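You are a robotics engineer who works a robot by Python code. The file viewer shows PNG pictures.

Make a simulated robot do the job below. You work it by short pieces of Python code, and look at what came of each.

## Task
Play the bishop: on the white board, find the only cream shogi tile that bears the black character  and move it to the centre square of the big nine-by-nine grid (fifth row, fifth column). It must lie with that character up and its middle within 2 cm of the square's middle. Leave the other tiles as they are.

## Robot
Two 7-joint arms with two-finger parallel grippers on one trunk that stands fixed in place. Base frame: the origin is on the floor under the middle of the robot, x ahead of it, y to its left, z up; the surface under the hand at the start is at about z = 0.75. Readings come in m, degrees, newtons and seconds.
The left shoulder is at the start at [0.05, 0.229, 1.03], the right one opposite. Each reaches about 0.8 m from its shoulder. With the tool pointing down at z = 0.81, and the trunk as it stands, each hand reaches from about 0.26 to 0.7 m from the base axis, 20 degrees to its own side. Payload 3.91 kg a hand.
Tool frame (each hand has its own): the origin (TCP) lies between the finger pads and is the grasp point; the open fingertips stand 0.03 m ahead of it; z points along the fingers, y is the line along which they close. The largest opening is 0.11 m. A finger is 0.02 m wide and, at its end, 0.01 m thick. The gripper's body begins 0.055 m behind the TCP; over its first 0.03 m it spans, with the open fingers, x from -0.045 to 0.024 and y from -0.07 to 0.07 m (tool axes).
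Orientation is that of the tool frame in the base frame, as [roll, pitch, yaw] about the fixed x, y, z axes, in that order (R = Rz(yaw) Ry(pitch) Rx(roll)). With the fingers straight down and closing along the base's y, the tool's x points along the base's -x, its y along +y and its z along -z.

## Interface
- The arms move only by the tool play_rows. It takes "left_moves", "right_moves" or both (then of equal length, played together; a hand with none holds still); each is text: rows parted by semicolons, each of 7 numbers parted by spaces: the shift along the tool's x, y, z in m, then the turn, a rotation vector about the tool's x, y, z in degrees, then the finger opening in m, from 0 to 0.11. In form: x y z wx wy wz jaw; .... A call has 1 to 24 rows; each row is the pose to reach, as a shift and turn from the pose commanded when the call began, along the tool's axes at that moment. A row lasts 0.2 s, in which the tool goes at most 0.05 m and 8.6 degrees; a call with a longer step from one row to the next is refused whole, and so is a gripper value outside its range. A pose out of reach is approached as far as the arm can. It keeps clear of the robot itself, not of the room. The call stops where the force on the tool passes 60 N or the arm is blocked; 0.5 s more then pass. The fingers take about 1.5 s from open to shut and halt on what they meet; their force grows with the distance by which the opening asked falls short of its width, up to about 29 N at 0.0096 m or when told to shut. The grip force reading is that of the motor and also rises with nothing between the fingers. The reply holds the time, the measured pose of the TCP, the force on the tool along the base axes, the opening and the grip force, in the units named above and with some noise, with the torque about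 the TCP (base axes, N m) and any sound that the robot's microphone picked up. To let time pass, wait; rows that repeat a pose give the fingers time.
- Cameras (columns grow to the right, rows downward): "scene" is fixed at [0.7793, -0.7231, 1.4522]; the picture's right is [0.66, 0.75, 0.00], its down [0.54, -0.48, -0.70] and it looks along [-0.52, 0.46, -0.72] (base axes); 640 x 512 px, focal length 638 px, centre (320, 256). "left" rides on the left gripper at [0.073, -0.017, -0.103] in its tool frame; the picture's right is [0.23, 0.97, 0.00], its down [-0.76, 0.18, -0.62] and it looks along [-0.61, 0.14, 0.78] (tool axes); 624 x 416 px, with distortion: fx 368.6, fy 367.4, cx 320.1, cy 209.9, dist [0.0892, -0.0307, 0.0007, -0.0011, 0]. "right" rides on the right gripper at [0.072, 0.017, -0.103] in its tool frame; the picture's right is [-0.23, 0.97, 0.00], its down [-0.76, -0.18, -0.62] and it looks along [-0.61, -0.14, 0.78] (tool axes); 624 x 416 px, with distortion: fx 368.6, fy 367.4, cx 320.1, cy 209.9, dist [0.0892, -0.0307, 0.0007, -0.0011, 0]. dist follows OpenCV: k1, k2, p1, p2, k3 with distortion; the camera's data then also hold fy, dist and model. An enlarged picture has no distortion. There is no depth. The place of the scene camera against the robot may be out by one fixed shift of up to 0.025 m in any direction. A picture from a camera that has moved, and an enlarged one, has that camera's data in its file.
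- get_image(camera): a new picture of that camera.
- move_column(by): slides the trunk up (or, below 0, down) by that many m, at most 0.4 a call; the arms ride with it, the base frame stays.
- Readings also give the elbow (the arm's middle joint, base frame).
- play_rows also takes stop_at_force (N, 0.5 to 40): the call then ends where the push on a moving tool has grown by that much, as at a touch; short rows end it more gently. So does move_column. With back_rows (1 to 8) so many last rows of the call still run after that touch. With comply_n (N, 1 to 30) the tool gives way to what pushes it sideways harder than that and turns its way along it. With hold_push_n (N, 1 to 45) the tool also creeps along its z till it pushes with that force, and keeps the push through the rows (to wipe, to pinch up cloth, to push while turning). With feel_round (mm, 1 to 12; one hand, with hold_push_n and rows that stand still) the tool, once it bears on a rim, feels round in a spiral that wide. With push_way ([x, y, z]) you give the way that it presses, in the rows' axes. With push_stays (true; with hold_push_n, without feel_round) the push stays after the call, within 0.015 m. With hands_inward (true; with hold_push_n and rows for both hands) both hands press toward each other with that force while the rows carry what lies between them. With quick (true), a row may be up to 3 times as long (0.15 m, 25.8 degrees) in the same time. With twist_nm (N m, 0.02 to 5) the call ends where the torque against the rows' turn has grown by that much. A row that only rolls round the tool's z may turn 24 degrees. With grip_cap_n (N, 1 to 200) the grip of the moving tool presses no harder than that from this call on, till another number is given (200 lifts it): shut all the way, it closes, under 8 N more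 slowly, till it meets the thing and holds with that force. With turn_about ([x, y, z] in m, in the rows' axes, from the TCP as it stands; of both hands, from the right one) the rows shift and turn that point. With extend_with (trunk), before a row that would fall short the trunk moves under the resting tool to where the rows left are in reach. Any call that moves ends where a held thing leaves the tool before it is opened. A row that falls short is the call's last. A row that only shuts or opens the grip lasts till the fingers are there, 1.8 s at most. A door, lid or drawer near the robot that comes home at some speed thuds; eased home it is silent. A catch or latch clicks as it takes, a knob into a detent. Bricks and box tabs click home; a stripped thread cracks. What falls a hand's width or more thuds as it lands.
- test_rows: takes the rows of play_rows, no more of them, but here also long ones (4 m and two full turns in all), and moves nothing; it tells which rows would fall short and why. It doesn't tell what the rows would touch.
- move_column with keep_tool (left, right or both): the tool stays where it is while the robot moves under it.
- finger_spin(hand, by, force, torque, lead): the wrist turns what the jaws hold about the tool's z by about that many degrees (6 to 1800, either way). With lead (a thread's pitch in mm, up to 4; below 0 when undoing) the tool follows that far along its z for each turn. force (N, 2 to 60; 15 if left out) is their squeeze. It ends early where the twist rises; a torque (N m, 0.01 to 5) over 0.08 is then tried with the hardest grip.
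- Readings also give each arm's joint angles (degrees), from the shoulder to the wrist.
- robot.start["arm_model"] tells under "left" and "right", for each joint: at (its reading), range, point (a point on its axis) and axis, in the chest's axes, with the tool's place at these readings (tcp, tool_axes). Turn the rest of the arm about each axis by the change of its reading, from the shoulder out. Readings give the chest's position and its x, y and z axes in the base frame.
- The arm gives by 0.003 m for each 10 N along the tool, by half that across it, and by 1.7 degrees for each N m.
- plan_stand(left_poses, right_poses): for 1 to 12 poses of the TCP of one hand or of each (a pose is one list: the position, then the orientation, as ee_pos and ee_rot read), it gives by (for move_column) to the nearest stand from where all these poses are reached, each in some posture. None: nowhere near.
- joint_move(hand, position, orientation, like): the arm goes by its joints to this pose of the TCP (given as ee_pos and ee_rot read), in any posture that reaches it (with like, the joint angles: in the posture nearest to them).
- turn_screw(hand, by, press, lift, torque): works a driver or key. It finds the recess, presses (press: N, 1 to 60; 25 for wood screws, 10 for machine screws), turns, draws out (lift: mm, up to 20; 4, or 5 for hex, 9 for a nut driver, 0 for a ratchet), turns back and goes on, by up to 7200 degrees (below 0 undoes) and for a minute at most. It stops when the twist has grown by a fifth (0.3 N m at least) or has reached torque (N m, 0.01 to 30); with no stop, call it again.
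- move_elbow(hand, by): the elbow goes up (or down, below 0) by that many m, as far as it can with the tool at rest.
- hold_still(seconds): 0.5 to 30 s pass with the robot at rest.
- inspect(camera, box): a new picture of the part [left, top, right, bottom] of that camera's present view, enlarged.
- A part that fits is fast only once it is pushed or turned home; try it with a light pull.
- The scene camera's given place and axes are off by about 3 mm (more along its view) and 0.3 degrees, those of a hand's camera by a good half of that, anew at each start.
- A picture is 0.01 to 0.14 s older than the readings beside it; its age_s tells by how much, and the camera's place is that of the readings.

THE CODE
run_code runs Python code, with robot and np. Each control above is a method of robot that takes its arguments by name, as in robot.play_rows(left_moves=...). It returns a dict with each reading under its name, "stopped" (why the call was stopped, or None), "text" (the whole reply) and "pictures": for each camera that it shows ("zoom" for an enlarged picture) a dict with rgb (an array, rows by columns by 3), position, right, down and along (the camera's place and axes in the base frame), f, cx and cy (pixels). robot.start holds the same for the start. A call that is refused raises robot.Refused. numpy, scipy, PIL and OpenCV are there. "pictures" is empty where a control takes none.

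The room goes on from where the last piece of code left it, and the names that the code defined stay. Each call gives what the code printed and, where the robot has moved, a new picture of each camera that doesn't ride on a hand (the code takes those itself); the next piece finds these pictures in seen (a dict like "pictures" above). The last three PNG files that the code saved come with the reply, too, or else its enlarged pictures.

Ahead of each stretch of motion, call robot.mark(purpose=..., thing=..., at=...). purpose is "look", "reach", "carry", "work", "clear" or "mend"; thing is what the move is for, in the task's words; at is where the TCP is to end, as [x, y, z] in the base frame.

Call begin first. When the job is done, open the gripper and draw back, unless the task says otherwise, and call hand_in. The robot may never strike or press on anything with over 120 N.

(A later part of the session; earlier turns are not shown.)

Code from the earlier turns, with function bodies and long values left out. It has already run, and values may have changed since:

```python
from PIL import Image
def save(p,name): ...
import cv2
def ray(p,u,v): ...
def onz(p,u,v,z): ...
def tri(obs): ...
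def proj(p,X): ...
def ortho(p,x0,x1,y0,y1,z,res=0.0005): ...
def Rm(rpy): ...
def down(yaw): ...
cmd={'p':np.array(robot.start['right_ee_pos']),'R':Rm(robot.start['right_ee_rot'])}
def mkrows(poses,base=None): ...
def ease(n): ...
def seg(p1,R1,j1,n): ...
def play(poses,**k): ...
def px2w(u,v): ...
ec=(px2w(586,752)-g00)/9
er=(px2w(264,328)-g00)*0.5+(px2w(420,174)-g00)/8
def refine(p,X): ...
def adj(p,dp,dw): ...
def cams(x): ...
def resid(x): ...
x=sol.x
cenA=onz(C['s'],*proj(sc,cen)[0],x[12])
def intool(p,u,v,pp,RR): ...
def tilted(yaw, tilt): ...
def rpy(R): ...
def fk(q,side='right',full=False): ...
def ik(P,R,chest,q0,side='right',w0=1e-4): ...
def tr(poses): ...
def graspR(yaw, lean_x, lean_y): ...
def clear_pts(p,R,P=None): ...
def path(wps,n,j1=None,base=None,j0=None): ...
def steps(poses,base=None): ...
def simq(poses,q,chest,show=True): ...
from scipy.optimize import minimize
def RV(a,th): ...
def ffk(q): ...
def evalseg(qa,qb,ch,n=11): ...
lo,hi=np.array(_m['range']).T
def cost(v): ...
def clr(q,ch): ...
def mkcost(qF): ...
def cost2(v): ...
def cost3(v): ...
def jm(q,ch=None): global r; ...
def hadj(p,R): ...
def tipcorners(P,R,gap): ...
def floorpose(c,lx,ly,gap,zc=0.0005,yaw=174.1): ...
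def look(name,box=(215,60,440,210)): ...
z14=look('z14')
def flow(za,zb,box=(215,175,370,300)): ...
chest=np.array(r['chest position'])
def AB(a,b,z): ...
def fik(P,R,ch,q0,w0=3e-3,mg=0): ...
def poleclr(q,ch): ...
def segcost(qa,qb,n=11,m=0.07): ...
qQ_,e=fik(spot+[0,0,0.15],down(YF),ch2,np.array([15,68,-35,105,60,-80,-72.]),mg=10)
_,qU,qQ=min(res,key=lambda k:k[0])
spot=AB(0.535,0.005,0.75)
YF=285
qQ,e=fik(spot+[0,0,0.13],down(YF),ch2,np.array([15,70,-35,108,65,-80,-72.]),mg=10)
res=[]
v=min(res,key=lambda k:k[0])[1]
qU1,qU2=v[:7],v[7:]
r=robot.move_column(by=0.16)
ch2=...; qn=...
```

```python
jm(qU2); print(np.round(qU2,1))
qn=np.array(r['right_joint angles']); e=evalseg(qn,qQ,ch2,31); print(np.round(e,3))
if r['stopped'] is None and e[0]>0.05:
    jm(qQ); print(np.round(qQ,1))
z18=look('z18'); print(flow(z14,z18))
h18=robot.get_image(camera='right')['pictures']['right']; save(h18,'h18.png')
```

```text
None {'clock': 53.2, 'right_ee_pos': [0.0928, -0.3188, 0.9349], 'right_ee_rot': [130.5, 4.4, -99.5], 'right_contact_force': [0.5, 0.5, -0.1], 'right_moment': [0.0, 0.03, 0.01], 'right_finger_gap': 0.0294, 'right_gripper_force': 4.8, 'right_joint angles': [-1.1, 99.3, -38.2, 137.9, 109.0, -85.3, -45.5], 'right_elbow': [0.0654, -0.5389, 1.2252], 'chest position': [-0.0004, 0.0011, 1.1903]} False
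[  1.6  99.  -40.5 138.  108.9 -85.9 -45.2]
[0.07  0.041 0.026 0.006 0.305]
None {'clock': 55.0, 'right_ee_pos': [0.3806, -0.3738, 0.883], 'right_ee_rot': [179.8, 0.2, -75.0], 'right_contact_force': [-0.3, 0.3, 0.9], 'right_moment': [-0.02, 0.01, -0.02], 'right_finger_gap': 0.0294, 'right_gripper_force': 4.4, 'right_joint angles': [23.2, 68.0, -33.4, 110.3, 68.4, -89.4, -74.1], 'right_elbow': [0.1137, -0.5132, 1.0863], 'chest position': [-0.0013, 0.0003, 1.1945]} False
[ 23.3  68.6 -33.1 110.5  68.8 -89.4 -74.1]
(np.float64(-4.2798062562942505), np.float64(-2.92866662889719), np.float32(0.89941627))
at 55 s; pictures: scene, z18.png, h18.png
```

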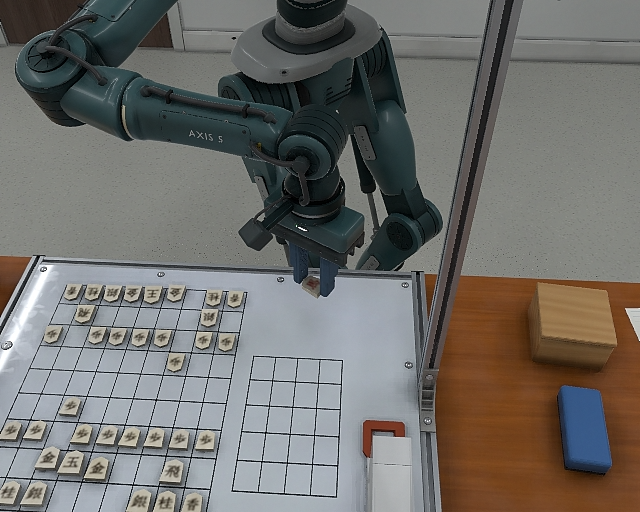

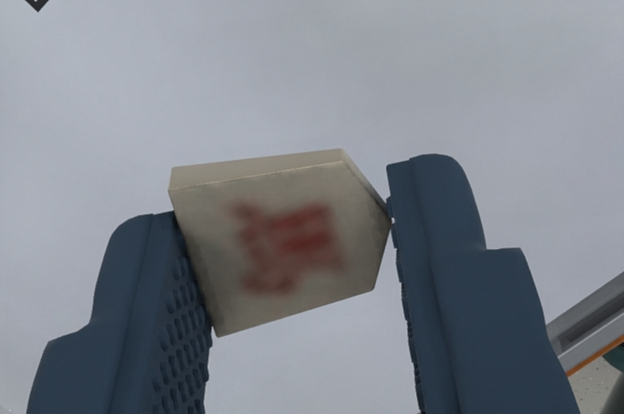

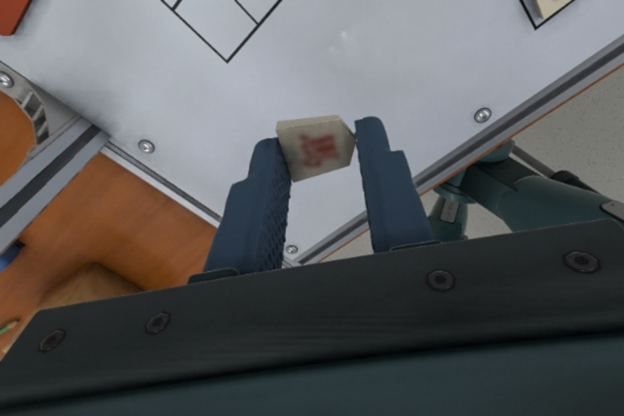

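```python
def tpose(C,yaw,lx,cx=0.0,cz=0.003):
    R=graspR(yaw,lx,0); return np.array(C)-R.apply([cx,0,0.03-cz]),R
for a,b,yaw in [(0.535,0.005,285),(0.55,0.0,285),(0.535,0.005,275),(0.55,0.0,295),(0.565,-0.005,285)]:
    C=AB(a,b,0.754); T=[]
    for lx in (0,20,40,58,40,20,0,-20,-40,-52,-25,0):
        P,R=tpose(C+[0,0,0.005],yaw,lx,-0.007 if lx else 0); T.append((P,R,0.04))
    print(a,b,yaw,tr(T))
```

```text
0.535 0.005 285 every row is in reach
0.55 0.0 285 every row is in reach
0.535 0.005 275 every row is in reach
0.55 0.0 295 every row is in reach
0.565 -0.005 285 every row is in reach
at 55 s; pictures: scene
```

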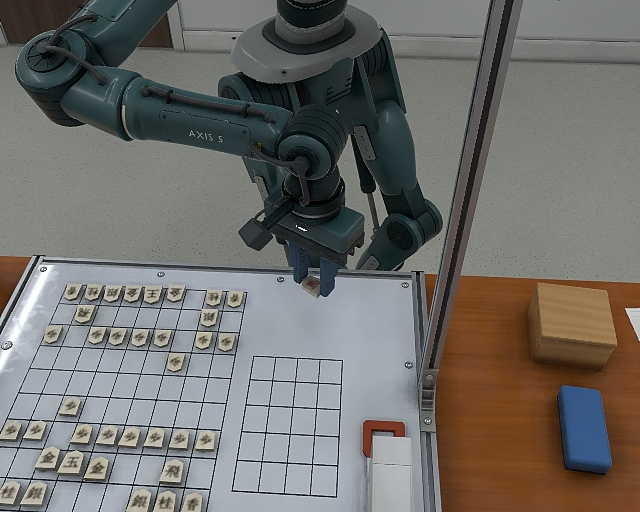

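```python
YF=285; spot=AB(0.545,0.0,0.75)
cmd['p']=np.array(r['right_ee_pos']); cmd['R']=Rm(r['right_ee_rot'])
Rp=graspR(YF,2.7,0); Pp=spot+[0,0,0.0304]-np.r_[Rp.apply([0,0,0.027])[:2],0]
robot.mark(purpose='mend',thing='bishop tile: set it on the free part of the board to turn it over',at=Pp.tolist())
r=play(seg(Pp+[0,0,0.008],Rp,0.0,6))
r=play([(Pp+[0,0,d_],Rp,0.0) for d_ in (0.005,0.003,0.002,0.001,0.0003,-0.0004,-0.001,-0.0016)],stop_at_force=2)
z19=look('z19'); print(cmd['p'],Pp)
```

```text
None {'clock': 56.7, 'right_ee_pos': [0.383, -0.3836, 0.7879], 'right_ee_rot': [-179.5, -2.9, -75.0], 'right_contact_force': [0.2, 0.9, 0.8], 'right_moment': [-0.02, -0.01, -0.01], 'right_finger_gap': 0.0294, 'right_gripper_force': 4.1, 'right_joint angles': [18.0, 61.7, -39.3, 100.6, 56.6, -78.4, -76.6], 'right_elbow': [0.1136, -0.498, 1.0481], "right joints allow a turn about the tool's z of": [310.0, -100.0]}
stopped in row 8 (right hand): the force on the tool changed by as much as was asked; the commanded pose now lies on the row's line, as far along as the tool got {'clock': 58.9, 'right_ee_pos': [0.3851, -0.3847, 0.7802], 'right_ee_rot': [-179.5, -2.9, -75.0], 'right_contact_force': [0.1, 1.1, 0.7], 'right_moment': [-0.03, -0.02, 0.05], 'right_finger_gap': 0.0294, 'right_gripper_force': 5.3, 'right_joint angles': [18.1, 60.9, -39.7, 99.3, 56.0, -77.9, -77.1], 'right_elbow': [0.1166, -0.4922, 1.0452], "right joints allow a turn about the tool's z of": [310.0, -100.0]}
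[ 0.3851 -0.3847  0.7802] [ 0.385  -0.3841  0.7804]
at 59 s; pictures: scene, z19.png
```

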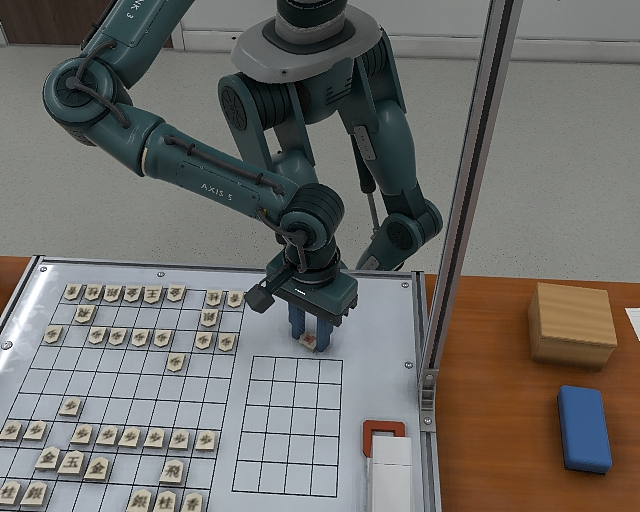

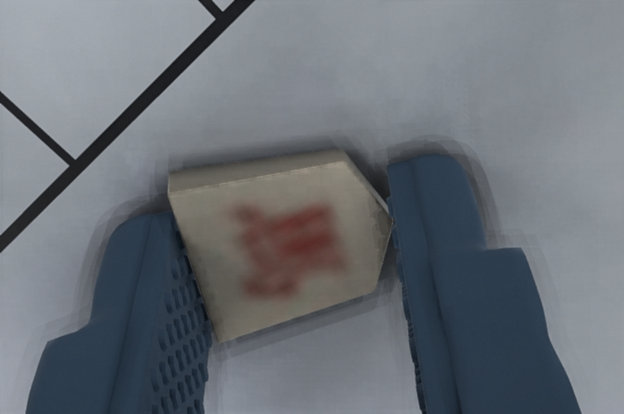

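```python
pm=np.array(r['right_ee_pos']); Rme=Rm(r['right_ee_rot'])
zn=robot.inspect(camera='right',box=[215,60,440,210])['pictures']['zoom']
print(x[6:12], Rme.inv().apply(np.array(zn['position'])-pm), Rme.inv().apply(zn['along']))
for name,pic in(('nominal',zn),('adj',z19)):
    for lab,(u,v),yy in[('L near',(172,211),-0.0147),('L far',(211,322),-0.0147),('R near',(387,165),0.0147)]:
        o,d=intool(pic,u,v,pm,Rme); print(name,lab,[np.round((o+d*(z-o[2])/d[2])*1000,1) for z in(0.028,0.03)])
    Tp=np.array([onz(pic,*c,0.7498+zz) for c,zz in zip([(168,192),(219,341),(377,292),(392,221),(344,161)],[.008,.008,.006,.0055,.006])])
    print(np.round(Rme.inv().apply(Tp-pm)*1000,1)); print(Tp)
im=np.asarray(zn['rgb']).astype(np.uint8).copy()
im=cv2.resize(im,None,fx=2,fy=2,interpolation=cv2.INTER_CUBIC)
for yy in(-0.0147,0.0147):
    for xx in(-0.01,0.01):
        pts_=proj(zn,pm+Rme.apply([[xx,yy,0.03],[xx,yy,0.0]]))*2
        cv2.line(im,tuple(pts_[0].astype(int).tolist()),tuple(pts_[1].astype(int).tolist()),(255,255,0),1)
Image.fromarray(im).save('ov.png')
zs=robot.inspect(camera='scene',box=[275,305,345,361])['pictures']['zoom']; save(zs,'zs.png')
```

```text
[-0.0005 -0.0006  0.0001  0.0003 -0.0014 -0.0009] [ 0.0741  0.0169 -0.1038] [-0.6068 -0.1425  0.782 ]
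nominal L near [array([ 11.4, -15.3,  28. ]), array([ 10.4, -15.8,  30. ])]
nominal L far [array([ -8. , -15.1,  28. ]), array([ -9.2, -15.6,  30. ])]
nominal R near [array([11.4, 15.6, 28. ]), array([10.4, 15.6, 30. ])]
[[ 16.4 -13.9  23.4]
 [ -7.8 -13.4  22.1]
 [ -5.9  10.9  24. ]
 [  4.4  14.9  25. ]
 [ 14.7  10.1  25.1]]
[[ 0.4032 -0.398   0.7578]
 [ 0.3965 -0.3747  0.7578]
 [ 0.3736 -0.3829  0.7558]
 [ 0.3724 -0.3939  0.7553]
 [ 0.3797 -0.4026  0.7558]]
adj L near [array([ 10.7, -15.9,  28. ]), array([  9.7, -16.4,  30. ])]
adj L far [array([ -8.7, -15.7,  28. ]), array([-10. , -16.2,  30. ])]
adj R near [array([10.7, 15. , 28. ]), array([ 9.7, 15. , 30. ])]
[[ 15.7 -14.5  23.4]
 [ -8.6 -14.   22.1]
 [ -6.6  10.2  24. ]
 [  3.7  14.3  25. ]
 [ 14.    9.5  25.1]]
[[ 0.4037 -0.3972  0.7578]
 [ 0.3969 -0.3738  0.7578]
 [ 0.374  -0.3821  0.7558]
 [ 0.3728 -0.3931  0.7553]
 [ 0.3801 -0.4018  0.7558]]
at 59 s; pictures: ov.png, zs.png
```

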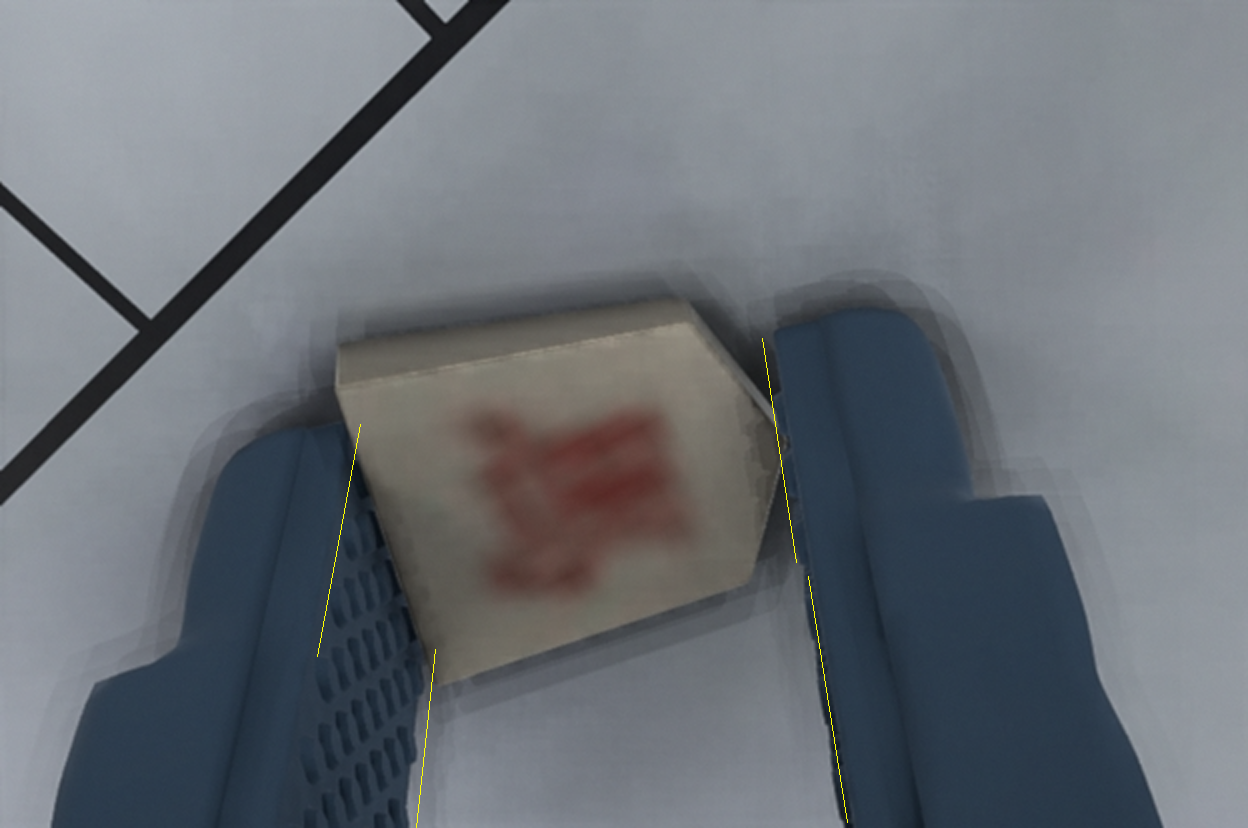

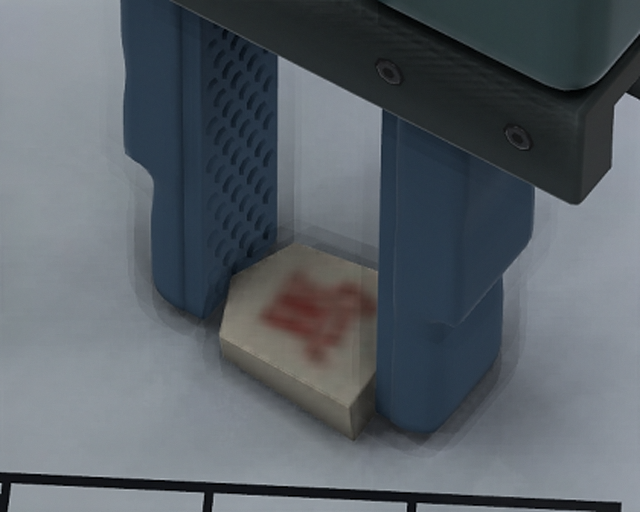

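```python
cmd['p']=np.array([Pp[0],Pp[1],0.7802]); cmd['R']=Rp
ZB=0.7498
ex=down(YF).apply([1,0,0]); ey=down(YF).apply([0,1,0])
C=cmd['p']+Rp.apply([0.0038,0,0.027]); C[2]=ZB+0.003; print(C)
A_=62
def cornerpose(Cc,lx,off,h):
    # the lower pad corner stands off metres outward of the tile's axis and h over the board
    R=graspR(YF,lx,0); k=np.array([-0.01*np.sign(lx),0,0.03])
    return np.r_[(Cc+off*ex)[:2],ZB+h]-R.apply(k),R
poses=[(cmd['p'].copy(),Rp,0.046)]
for s in ease(13):
    lx=2.7+(A_-2.7)*s
    P_,R_=cornerpose(C,lx,-0.0138+(0.0015+0.0138)*s,0.0+0.006*min(1,s*6)-0.002*s)
    poses.append((P_,R_,0.046))
print(steps(poses)); t=tr(poses); print(t)
if t.startswith('every'):
    robot.mark(purpose='mend',thing='bishop tile: let go and tilt the hand to grip it for turning over',at=poses[-1][0].tolist())
    r=play(poses)
    z20=look('z20')
    zs=robot.inspect(camera='scene',box=[250,250,390,362])['pictures']['zoom']; save(zs,'zs.png')
    print(cmd['p'],rpy(cmd['R']))
```

```text
[ 0.3864 -0.389   0.7528]
(np.float64(0.0026670771691469715), np.float64(5.854681800339551))
every row is in reach
None {'clock': 62.4, 'right_ee_pos': [0.3819, -0.3717, 0.7772], 'right_ee_rot': [-179.6, -62.1, -75.4], 'right_contact_force': [0.1, 1.0, 0.1], 'right_moment': [-0.01, 0.01, 0.0], 'right_finger_gap': 0.0465, 'right_gripper_force': 0.1, 'right_joint angles': [24.6, 42.1, -66.8, 96.3, -7.7, -111.1, -53.5], 'right_elbow': [0.1561, -0.4204, 0.9781], "right joints allow a turn about the tool's z of": [260.0, -160.0]}
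[ 0.3811 -0.3694  0.7767] [179.99999999999994, -61.999999999999986, -75.00000000000003]
at 62 s; pictures: scene, z20.png, zs.png
```

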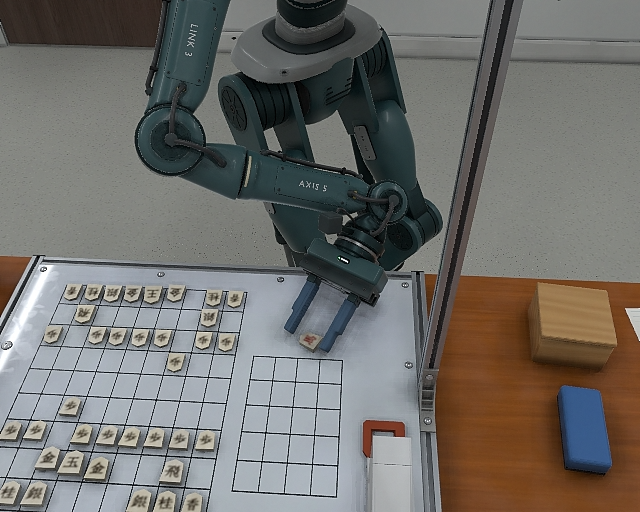

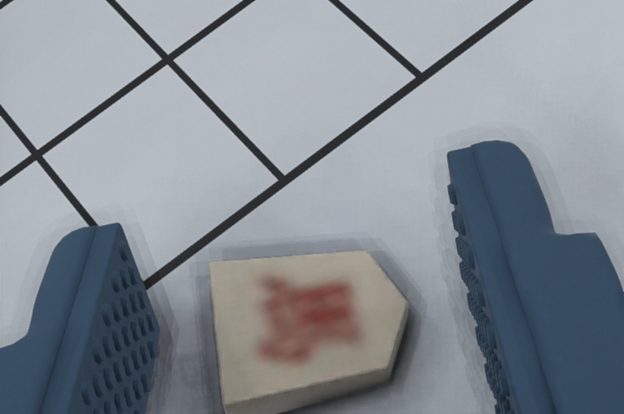

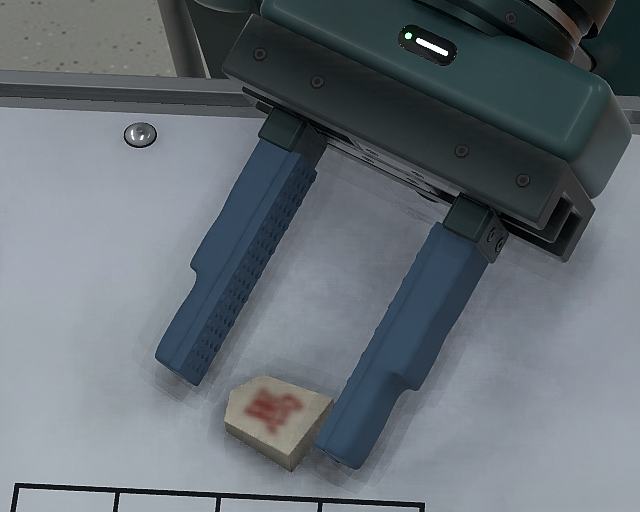

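```python
CAMT=np.array([0.0735,0.0169,-0.1038])
def truepose(pic):
    R=Rm(r['right_ee_rot']); return np.array(pic['position'])-R.apply(CAMT),R
zn=robot.inspect(camera='right',box=[215,60,440,210])['pictures']['zoom']
pt,Rt=truepose(zn); print(pt,r['right_ee_pos'],Rt.inv().apply(zn['along']))
cs=[(209,263),(224,406),(390,372),(408,303),(366,252)]
for zb in(0.7498,0.748,0.752):
    Tp=np.array([onz(zn,*c,zb+zz) for c,zz in zip(cs,[.008,.008,.006,.0055,.006])])
    k=pt+Rt.apply([-0.01,0,0.03])
    print(zb,'corner h',k[2]-zb,'tile pts rel corner (outward,lateral)',np.round(np.c_[(Tp-k)@ex,(Tp-k)@ey]*1000,1).tolist(),np.linalg.norm(Tp[0]-Tp[1]),np.linalg.norm((Tp[0]+Tp[1])/2-Tp[3]))
for lab,(u,v) in[('L near',(120,223)),('L far',(160,335)),('R near',(447,153))]:
    o,d=intool(zn,u,v,pt,Rt); print(lab,np.round((o+d*(0.03-o[2])/d[2])*1000,1))
```

```text
[ 0.3813 -0.373   0.7765] [0.3819, -0.3717, 0.7772] [-0.6061 -0.1431  0.7825]
0.7498 corner h 0.00385329438012183 tile pts rel corner (outward,lateral) [[8.4, -14.2], [-16.2, -13.8], [-14.8, 10.6], [-3.9, 14.8], [5.9, 9.9]] 0.024658502262856402 0.028988139517050242
0.748 corner h 0.005653294380121854 tile pts rel corner (outward,lateral) [[9.6, -14.7], [-15.4, -14.3], [-13.9, 10.5], [-2.9, 14.8], [7.1, 9.8]] 0.024994245864014795 0.02938055967555281
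0.752 corner h 0.0016532943801218503 tile pts rel corner (outward,lateral) [[7.0, -13.7], [-17.3, -13.3], [-15.8, 10.7], [-5.2, 14.9], [4.5, 10.0]] 0.02424814897255167 0.02850858610803125
L near [  9.9 -23.8  30. ]
L far [-10.1 -24.1  30. ]
R near [ 9.9 23.9 30. ]
at 62 s; pictures: 265_zoom.png
```

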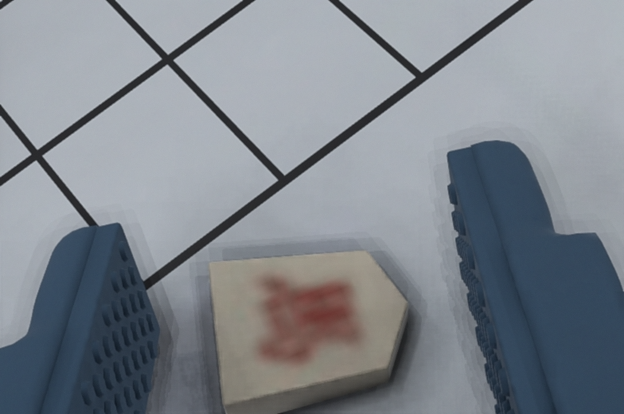

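```python
P0=cmd['p'].copy(); RA2=cmd['R']
poses=[(P0-ex*a_-[0,0,b_],RA2,0.046) for a_,b_ in[(0.0008,0.001),(0.0016,0.002),(0.002,0.0028),(0.002,0.0035)]]
robot.mark(purpose='mend',thing='bishop tile: grip it with the tilted hand',at=poses[-1][0].tolist())
r=play(poses,stop_at_force=2.5)
zn=robot.inspect(camera='right',box=[215,70,440,220])['pictures']['zoom']; save(zn,'zn.png')
pt,Rt=truepose(zn); k=pt+Rt.apply([-0.01,0,0.03]); print('corner h',k[2]-ZB)
Tp=np.array([[0,0,0.]]); 
```

```text
None {'clock': 63.4, 'right_ee_pos': [0.3816, -0.3681, 0.774], 'right_ee_rot': [-179.7, -62.1, -75.3], 'right_contact_force': [1.0, -0.4, -0.1], 'right_moment': [-0.03, -0.01, -0.04], 'right_finger_gap': 0.0465, 'right_gripper_force': 0.1, 'right_joint angles': [24.4, 41.5, -67.0, 95.9, -7.9, -111.2, -53.2], 'right_elbow': [0.1582, -0.4217, 0.9744], "right joints allow a turn about the tool's z of": [260.0, -160.0]}
corner h -6.11749571097775e-05
at 63 s; pictures: scene, zn.png
```

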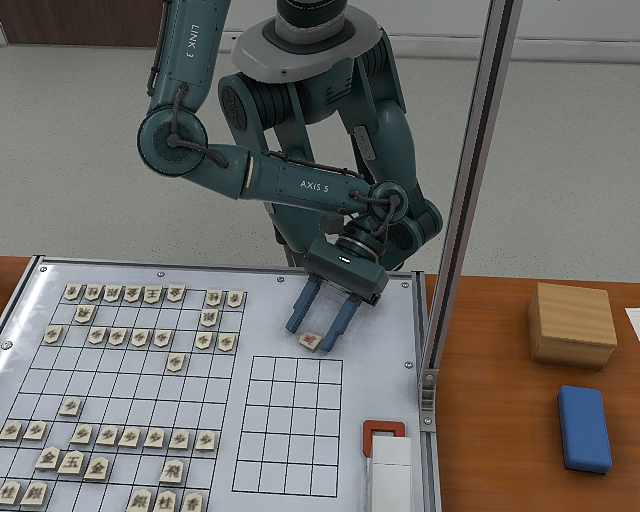

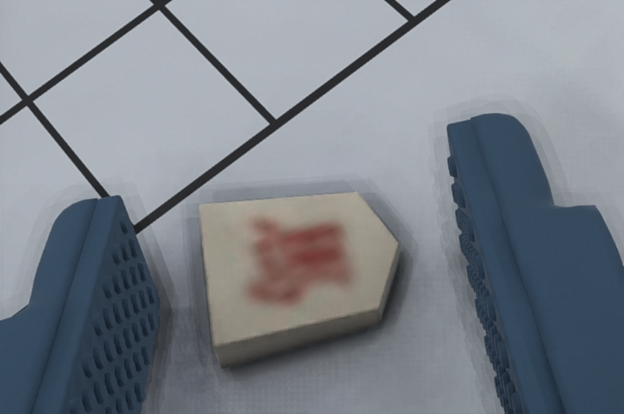

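```python
cs=[(199,205),(215,347),(381,309),(399,243),(358,192)]
Tp=np.array([onz(zn,*c,ZB+zz) for c,zz in zip(cs,[.008,.008,.006,.0055,.006])])
print(np.round(np.c_[(Tp-k)@ex,(Tp-k)@ey]*1000,1).tolist(),np.linalg.norm(Tp[0]-Tp[1]),np.linalg.norm((Tp[0]+Tp[1])/2-Tp[3]))
for c in[(222,367),(381,321)]:
    X=onz(zn,*c,ZB); print((X-k)@ex,(X-k)@ey)
```

```text
[[11.3, -14.3], [-13.2, -13.7], [-11.3, 10.5], [-0.9, 14.6], [9.0, 9.9]] 0.02453236705820729 0.028721138681599194
-0.012689282201019555 -0.014818177681343064
-0.010094373444197 0.009897088704186116
at 63 s; pictures: none, as the robot has not moved
```

```python
robot.mark(purpose='mend',thing='bishop tile: grip it with the tilted hand and lift',at=(cmd['p']+[0,0,0.006]).tolist())
r=play([(cmd['p'].copy(),cmd['R'],0.0)],grip_cap_n=4)
z21=look('z21',(215,70,440,220))
if 0.028<r['right_finger_gap']<0.031:
    r=play(seg(cmd['p']+[0,0,0.006],cmd['R'],0.0,2))
    z22=look('z22',(215,70,440,220))
    zs=robot.inspect(camera='scene',box=[275,305,345,361])['pictures']['zoom']; save(zs,'zs.png')
```

```text
None {'clock': 65.0, 'right_ee_pos': [0.3801, -0.3686, 0.7747], 'right_ee_rot': [-179.7, -62.1, -75.4], 'right_contact_force': [0.6, -0.4, 0.9], 'right_mean force': [-0.06, 0.01, 0.22], 'right_moment': [-0.01, -0.04, -0.01], 'right_finger_gap': 0.0296, 'right_gripper_force': 2.7, 'right_joint angles': [24.5, 41.4, -67.0, 95.7, -7.9, -111.2, -53.2], 'right_elbow': [0.1589, -0.4201, 0.9729], "right joints allow a turn about the tool's z of": [260.0, -160.0]}
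None {'clock': 65.7, 'right_ee_pos': [0.3817, -0.3676, 0.7796], 'right_ee_rot': [-179.6, -62.1, -75.5], 'right_contact_force': [0.0, 0.3, -1.1], 'right_moment': [0.0, 0.03, 0.0], 'right_finger_gap': 0.0293, 'right_gripper_force': 2.4, 'right_joint angles': [24.6, 41.9, -66.8, 96.9, -7.7, -111.9, -53.6], 'right_elbow': [0.159, -0.4227, 0.9781], "right joints allow a turn about the tool's z of": [270.0, -160.0]}
at 66 s; pictures: scene, z21.png, z22.png, zs.png
```

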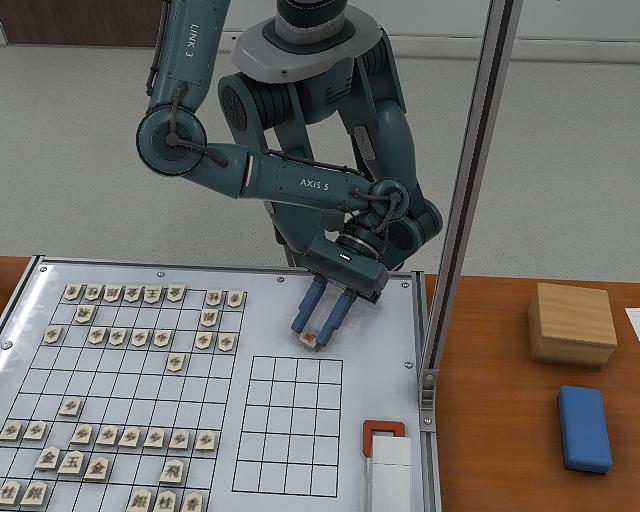

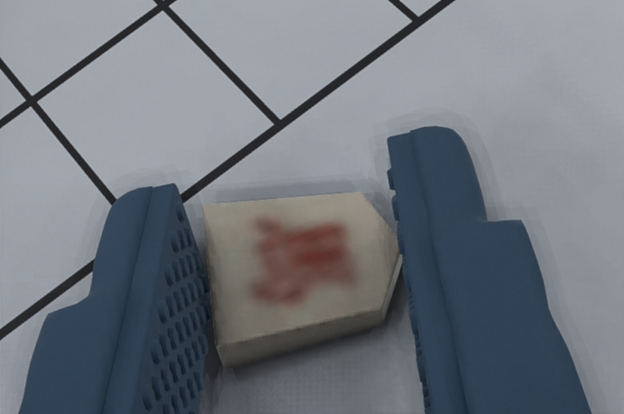

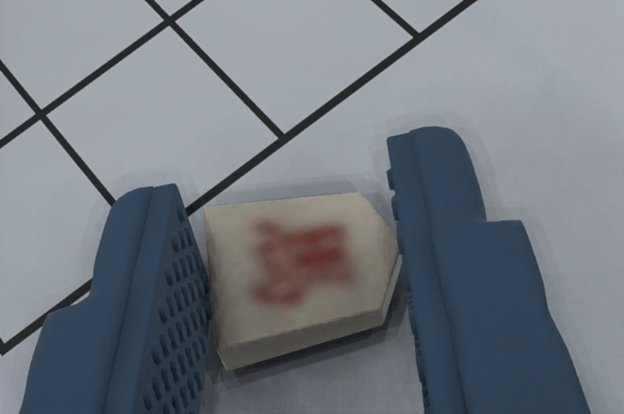

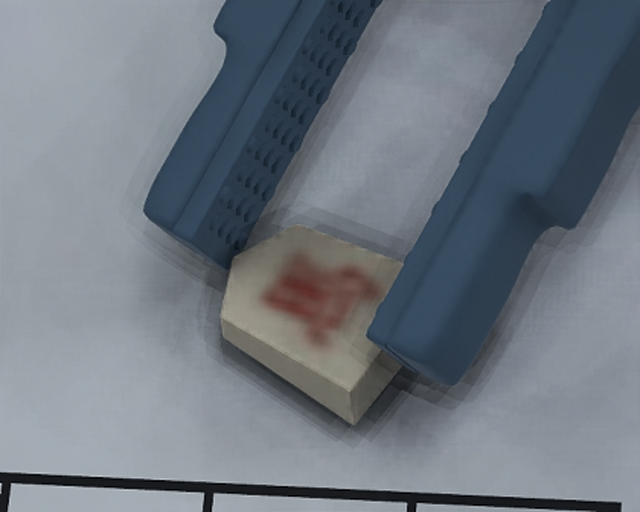

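```python
ct=np.array([-0.0078,0,0.0278])
C0=cmd['p']+cmd['R'].apply(ct); print(C0)
B_=54; YB=292
C1=AB(0.525,0.01,ZB+0.0157+0.006)
poses=[]; n=20
for i,s in enumerate(ease(n)):
    R_=graspR(YF+(YB-YF)*s,A_-(A_+B_)*s,0)
    c=C0+(C1-C0)*s; zz=C0[2]+(ZB+0.026-C0[2])*min(1,(i+1)/5); c[2]=zz+(C1[2]-ZB-0.026)*max(0,(s-0.7)/0.3)
    poses.append((c-R_.apply(ct),R_,0.0))
print(steps(poses)); t=tr(poses); print(t)
print('cam z',(poses[-1][0]+poses[-1][1].apply(CAMT)),'corner',(poses[-1][0]+poses[-1][1].apply([0.01,0,0.03]))[2]-ZB)
if t.startswith('every'):
    robot.mark(purpose='mend',thing='bishop tile: turn it over',at=poses[-1][0].tolist())
    r=play(poses)
    z23=look('z23',(215,70,440,220))
    zs=robot.inspect(camera='scene',box=[210,290,370,418])['pictures']['zoom']; save(zs,'zs.png')
```

```text
[ 0.386  -0.3877  0.7593]
(np.float64(0.004843414562221809), np.float64(7.450108384494353))
every row is in reach
cam z [ 0.4204 -0.5135  0.7831] corner 0.006006369945082524
None {'clock': 70.2, 'right_ee_pos': [0.3896, -0.3912, 0.7823], 'right_ee_rot': [-179.9, 53.8, -67.8], 'right_contact_force': [-0.5, -0.3, 0.0], 'right_moment': [0.01, -0.02, 0.0], 'right_finger_gap': 0.0292, 'right_gripper_force': 2.3, 'right_joint angles': [32.6, 45.0, -33.6, 42.5, 99.4, -104.6, -130.6], 'right_elbow': [0.1867, -0.4418, 1.0101], "right joints allow a turn about the tool's z of": [300.0, -40.0]}
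at 70 s; pictures: scene, z23.png, zs.png
```

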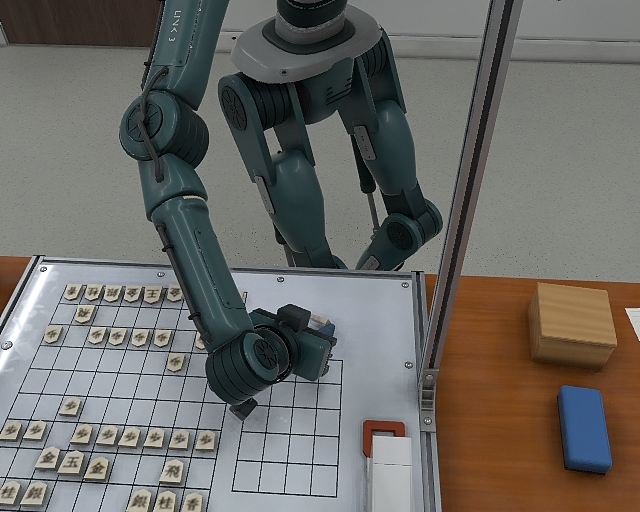

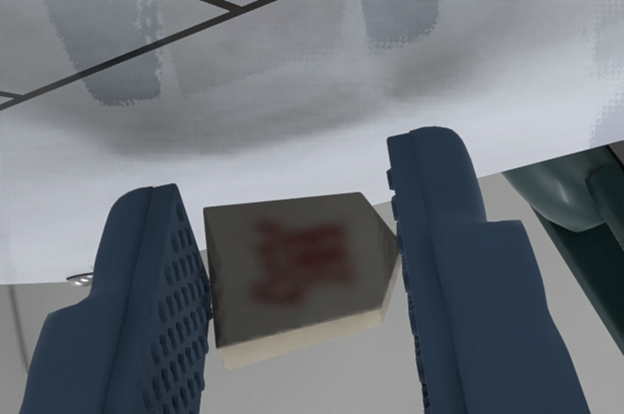

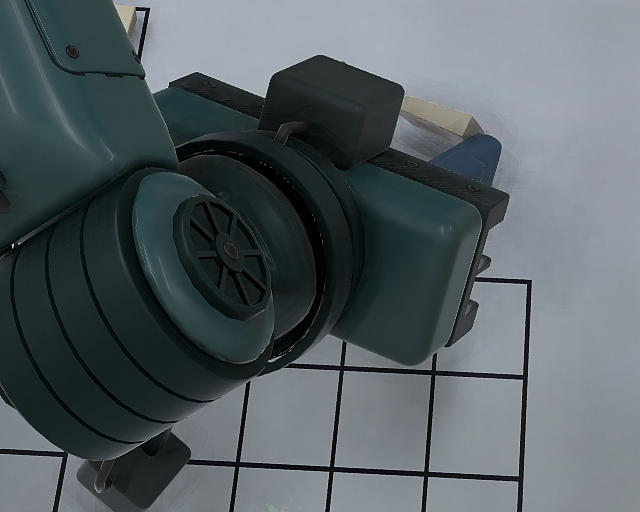

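```python
P0=cmd['p'].copy(); RB2=cmd['R']
robot.mark(purpose='mend',thing='bishop tile: lay it over black side up',at=(P0-[0,0,0.0055]).tolist())
r=play([(P0-[0,0,d_],RB2,0.0) for d_ in (0.002,0.0035,0.0047,0.0055)],stop_at_force=2.5)
zn=robot.inspect(camera='right',box=[215,70,440,220])['pictures']['zoom']; save(zn,'zn.png')
pt,Rt=truepose(zn); print('corner h',(pt+Rt.apply([0.01,0,0.03]))[2]-ZB)
if 0.028<r['right_finger_gap']<0.031:
    r=play([(cmd['p'].copy(),cmd['R'],0.048)])
    z24=look('z24',(170,20,470,220))
```

```text
None {'clock': 71.1, 'right_ee_pos': [0.3893, -0.3911, 0.7776], 'right_ee_rot': [-180.0, 53.7, -67.9], 'right_contact_force': [-0.2, -0.4, 0.3], 'right_moment': [0.0, -0.04, 0.02], 'right_finger_gap': 0.0292, 'right_gripper_force': 2.6, 'right_joint angles': [32.7, 44.5, -33.7, 41.5, 99.0, -104.3, -131.3], 'right_elbow': [0.1894, -0.4367, 1.0105], "right joints allow a turn about the tool's z of": [300.0, -40.0]}
corner h 0.0014650825994452221
None {'clock': 71.9, 'right_ee_pos': [0.3887, -0.3908, 0.7768], 'right_ee_rot': [-180.0, 53.7, -67.9], 'right_contact_force': [-0.3, -0.8, -0.1], 'right_mean force': [-0.19, 0.28, -0.27], 'right_moment': [-0.01, -0.01, -0.02], 'right_finger_gap': 0.0482, 'right_gripper_force': 0.1, 'right_joint angles': [32.6, 44.6, -33.7, 41.6, 99.0, -104.4, -131.3], 'right_elbow': [0.1888, -0.4412, 1.0098], "right joints allow a turn about the tool's z of": [300.0, -40.0]}
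at 72 s; pictures: scene, zn.png, z24.png
```

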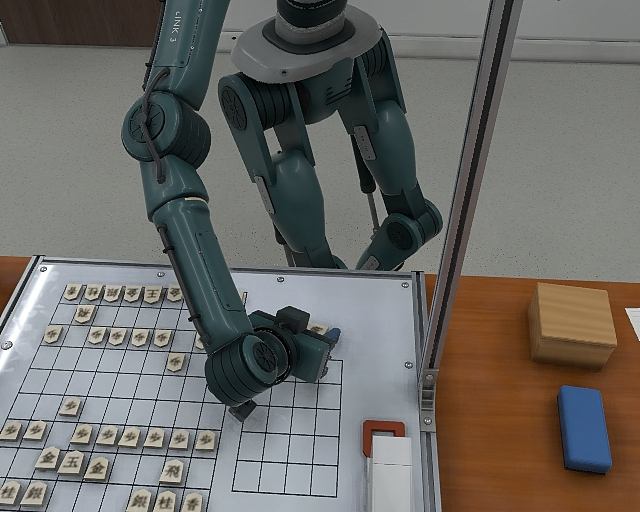

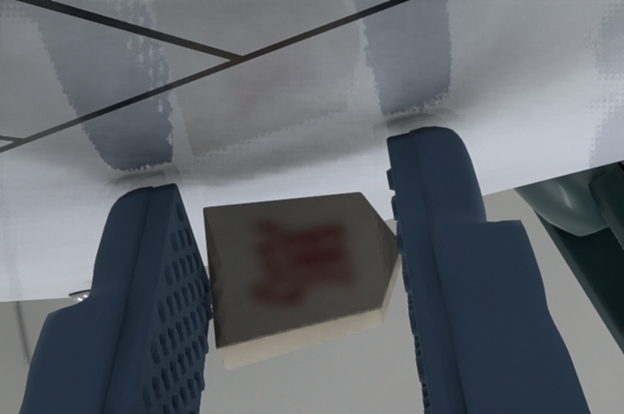

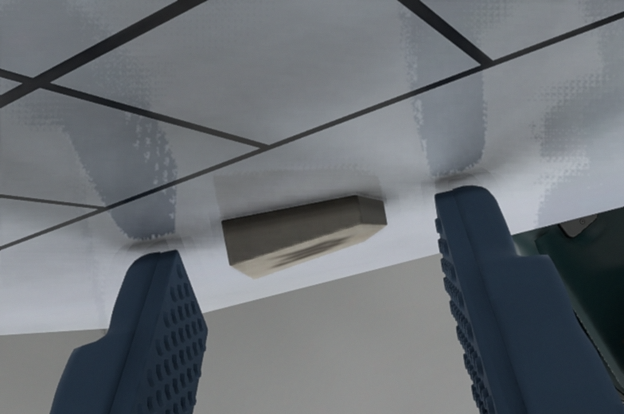

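```python
Tb=np.array([onz(z24,*c,ZB) for c in[(223,222),(359,196),(384,200)]]); print(Tb)
exB=down(YB).apply([1,0,0]); eyB=down(YB).apply([0,1,0])
Ce=AB(0.525,0.01,0)+0.010*exB; print(Ce)
f0=cmd['p']+cmd['R'].apply([0,0,0.03]); f1=np.r_[Ce[:2],ZB+0.014]
poses=[]
for i,s in enumerate(ease(9)):
    R_=graspR(YB,-B_*(1-s),0); f=f0+(f1-f0)*s; f[2]+=0.006*np.sin(np.pi*min(1,s**0.6))
    poses.append((f-R_.apply([0,0,0.03]),R_,0.046))
print(steps(poses),[round(float((P_+R_.apply([0.01,0,0.03]))[2]-ZB),4) for P_,R_,_ in poses])
robot.mark(purpose='reach',thing='cream shogi tile with the bishop character',at=poses[-1][0].tolist())
r=play(poses)
zn=robot.inspect(camera='right',box=[215,50,440,200])['pictures']['zoom']; save(zn,'zn.png')
zs=robot.inspect(camera='scene',box=[280,300,350,356])['pictures']['zoom']; save(zs,'zs.png')
```

```text
[[ 0.397  -0.3734  0.7498]
 [ 0.3723 -0.38    0.7498]
 [ 0.3651 -0.3737  0.7498]]
[ 0.382  -0.3734  0.    ]
(np.float64(0.0055892765983694545), np.float64(7.688500797007125)) [0.0049, 0.0078, 0.01, 0.0115, 0.0124, 0.013, 0.0134, 0.0138, 0.014]
None {'clock': 74.1, 'right_ee_pos': [0.3841, -0.3754, 0.7927], 'right_ee_rot': [180.0, -0.2, -68.0], 'right_contact_force': [0.0, -0.9, 0.2], 'right_moment': [0.0, 0.0, 0.0], 'right_finger_gap': 0.0456, 'right_gripper_force': 0.1, 'right_joint angles': [20.1, 62.2, -40.8, 100.7, 60.2, -78.7, -83.7], 'right_elbow': [0.1187, -0.4979, 1.0537], "right joints allow a turn about the tool's z of": [320.0, -90.0]}
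at 74 s; pictures: scene, zn.png, zs.png
```

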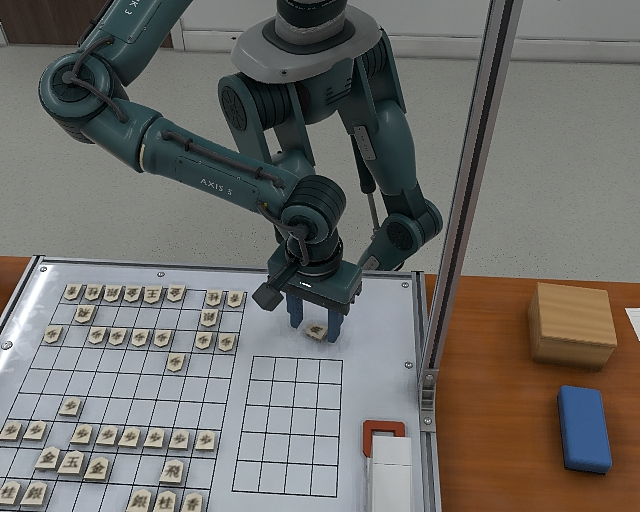

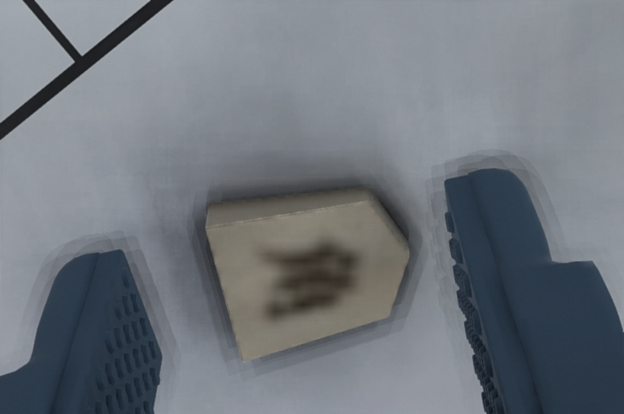

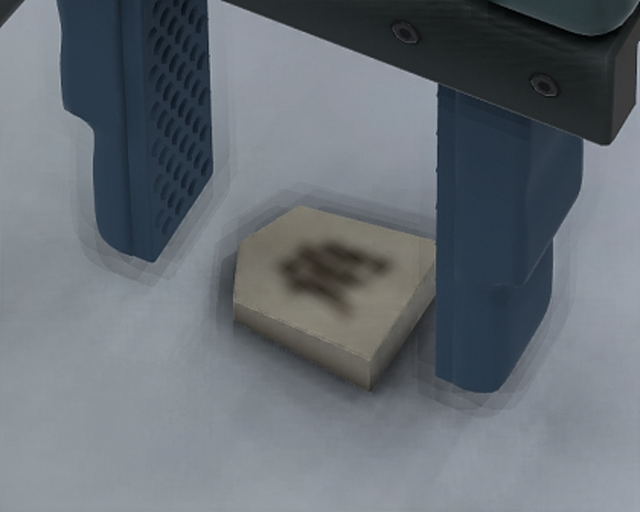

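```python
pt,Rt=truepose(zn)
cs=[(206,227),(245,361),(389,317),(410,255),(369,200)]
Tp=np.array([onz(zn,*c,ZB+zz) for c,zz in zip(cs,[.008,.008,.006,.0055,.006])])
L=Rt.inv().apply(Tp-pt); print(np.round(L*1000,1), pt, cmd['p'])
bm=(Tp[0]+Tp[1])/2; d=Tp[3]-bm; tm=(bm+Tp[3])/2; e_=Tp[0]-Tp[1]
hd=np.degrees(np.arctan2(d[1],d[0])); print(tm,hd,np.degrees(np.arctan2(e_[1],e_[0])),np.linalg.norm(d))
yG=(hd+90)%360; print('yaw',yG)
Pg=np.r_[tm[:2],ZB+0.0305]
Pc=np.r_[cenA[:2],ZB+0.0305]
print(tr([(Pg,down(yG),0.046),(Pg+[0,0,0.035],down(yG),0),(Pc+[0,0,0.035],down(224.7),0),(Pc,down(224.7),0),(Pc+[0,0,0.12],down(224.7),0.045)]))
```

```text
[[  8.6 -11.   34.2]
 [-15.6 -11.5  34.1]
 [-14.   12.5  36.1]
 [ -4.2  17.5  36.6]
 [  6.4  13.1  36.2]] [ 0.3827 -0.375   0.7919] [ 0.382  -0.3734  0.7938]
[ 0.3784 -0.3727  0.7566] -159.3578556725523 -69.09145413705464 0.028823202955270896
yaw 290.6421443274477
every row is in reach
at 74 s; pictures: scene
```

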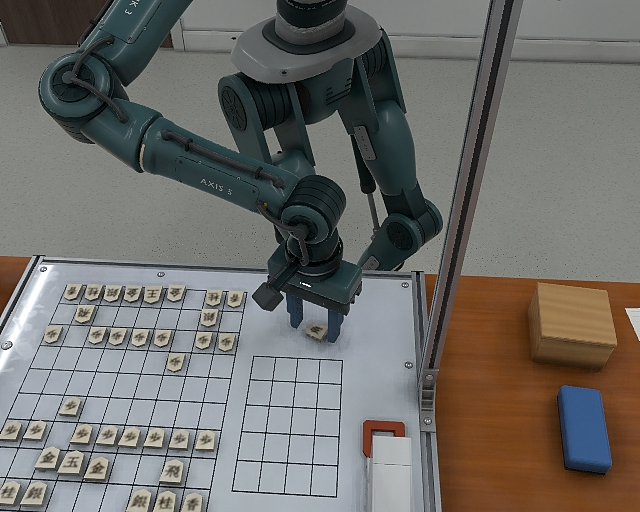

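```python
g=np.array([0.378,-0.3722,0.7812]); RG=down(290.8)
robot.mark(purpose='reach',thing='cream shogi tile with the bishop character',at=g.tolist())
P0=cmd['p'].copy()
r=play([(np.r_[P0[:2]+(g[:2]-P0[:2])*s,z],RG,0.046) for s,z in[(0.5,0.7905),(1,0.787),(1,0.784),(1,0.7823),(1,0.7812)]],stop_at_force=2.5)
zn=robot.inspect(camera='right',box=[215,60,440,210])['pictures']['zoom']; save(zn,'zn.png')
pt,Rt=truepose(zn); print(pt,np.round(Rt.inv().apply(tm-pt)*1000,1),'tip h',pt[2]-0.03-ZB)
if pt[2]-0.03-ZB<0.0015 and np.abs(Rt.inv().apply(tm-pt)[:2]).max()<0.0035:
    r=play([(cmd['p'].copy(),cmd['R'],0.0)],grip_cap_n=5)
    z25=look('z25')
    if 0.028<r['right_finger_gap']<0.031:
        robot.mark(purpose='carry',thing='bishop tile to the centre square of the nine-by-nine grid',at=(cmd['p']+[0,0,0.012]).tolist())
        r=play(seg(cmd['p']+[0,0,0.012],cmd['R'],0.0,3))
        z26=look('z26'); print(flow(z25,z26))
```

```text
None {'clock': 75.3, 'right_ee_pos': [0.3793, -0.3731, 0.783], 'right_ee_rot': [-179.9, -0.3, -69.0], 'right_contact_force': [0.3, -0.7, 0.0], 'right_moment': [0.0, 0.02, 0.0], 'right_finger_gap': 0.0456, 'right_gripper_force': 0.0, 'right_joint angles': [18.9, 61.7, -41.2, 100.3, 59.2, -77.4, -82.5], 'right_elbow': [0.1164, -0.493, 1.0477], "right joints allow a turn about the tool's z of": [320.0, -90.0]}
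[ 0.3786 -0.3735  0.7812] [-0.9 -0.  24.7] tip h 0.0014462332624003427
None {'clock': 76.9, 'right_ee_pos': [0.3792, -0.373, 0.7828], 'right_ee_rot': [-179.9, -0.3, -69.0], 'right_contact_force': [0.2, -0.5, 0.0], 'right_mean force': [-0.11, 0.3, 0.0], 'right_moment': [-0.04, 0.0, 0.02], 'right_finger_gap': 0.0291, 'right_gripper_force': 6.6, 'right_joint angles': [18.9, 61.7, -41.2, 100.3, 59.2, -77.3, -82.5], 'right_elbow': [0.1164, -0.493, 1.0477], "right joints allow a turn about the tool's z of": [320.0, -90.0]}
None {'clock': 78.0, 'right_ee_pos': [0.3774, -0.3721, 0.7928], 'right_ee_rot': [-179.9, -0.3, -69.0], 'right_contact_force': [-0.2, -0.5, -0.6], 'right_moment': [-0.01, -0.01, 0.01], 'right_finger_gap': 0.0291, 'right_gripper_force': 7.3, 'right_joint angles': [19.1, 62.8, -40.7, 102.1, 60.1, -78.4, -81.7], 'right_elbow': [0.113, -0.4982, 1.0543], "right joints allow a turn about the tool's z of": [320.0, -90.0]}
(np.float64(0.1557658612728119), np.float64(-2.9486128352582455), np.float32(0.9404499))
at 78 s; pictures: scene, zn.png, z25.png, z26.png
```

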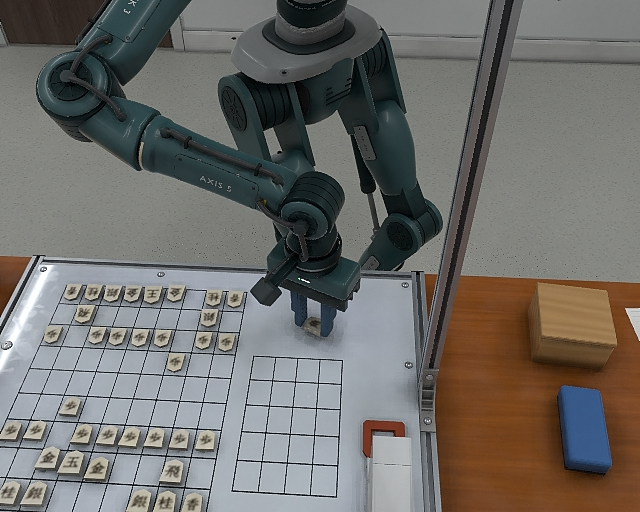

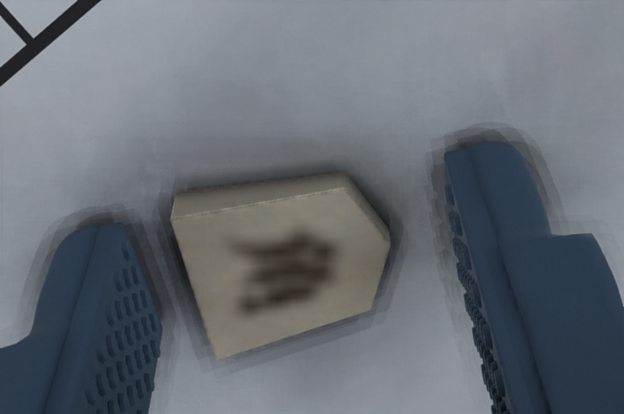

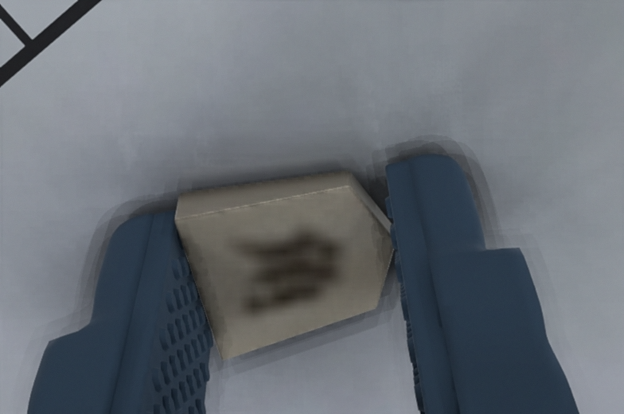

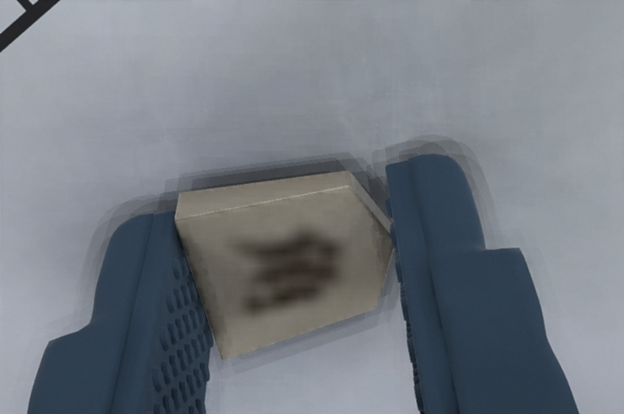

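```python
tgt=np.r_[cenA[:2]+[-0.0006,0.0],ZB+0.0314+0.011]
robot.mark(purpose='carry',thing='bishop tile to the centre square of the nine-by-nine grid',at=tgt.tolist())
p0=cmd['p'].copy(); n=18; poses=[]
for i in range(n):
    t_=(i+1)/n; s=0.5-0.5*np.cos(np.pi*t_)
    z=p0[2]+(tgt[2]-p0[2])*s+0.02*min(1,np.sin(np.pi*t_)*1.5)
    poses.append((np.array([*(p0[:2]+(tgt[:2]-p0[:2])*s),z]),down(290.8+(224.7-290.8)*s),0.0))
print(steps(poses)); t=tr(poses); print(t)
if t.startswith('every'):
    r=play(poses)
    zn=robot.inspect(camera='right',box=[170,10,470,210])['pictures']['zoom']
    im=np.asarray(zn['rgb']).astype(np.uint8).copy()
    for a in(-1.5,-.5,.5,1.5):
        for b in(-1.5,-.5,.5,1.5):
            u=proj(zn,cenA+a*ec+b*er)[0]; cv2.circle(im,(int(round(u[0])),int(round(u[1]))),3,(255,0,0) if abs(a)<1 and abs(b)<1 else (0,200,0),-1)
    Image.fromarray(im).save('zn.png')
    pt,Rt=truepose(zn); print(pt)
    h27=robot.get_image(camera='right')['pictures']['right']; save(h27,'h27.png')
```

```text
(np.float64(0.022570975378718435), np.float64(5.739072271892027))
every row is in reach
None {'clock': 82.1, 'right_ee_pos': [0.2818, -0.6139, 0.7939], 'right_ee_rot': [-179.9, -0.1, -135.2], 'right_contact_force': [0.2, -1.0, -0.1], 'right_moment': [0.03, 0.02, 0.0], 'right_finger_gap': 0.0291, 'right_gripper_force': 7.0, 'right_joint angles': [-2.9, 89.5, -38.6, 79.2, 98.4, -49.2, -58.4], 'right_elbow': [0.064, -0.5396, 1.1758], "right joints allow a turn about the tool's z of": [230.0, -110.0]}
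[ 0.2834 -0.6137  0.7916]
at 82 s; pictures: scene, zn.png, h27.png
```

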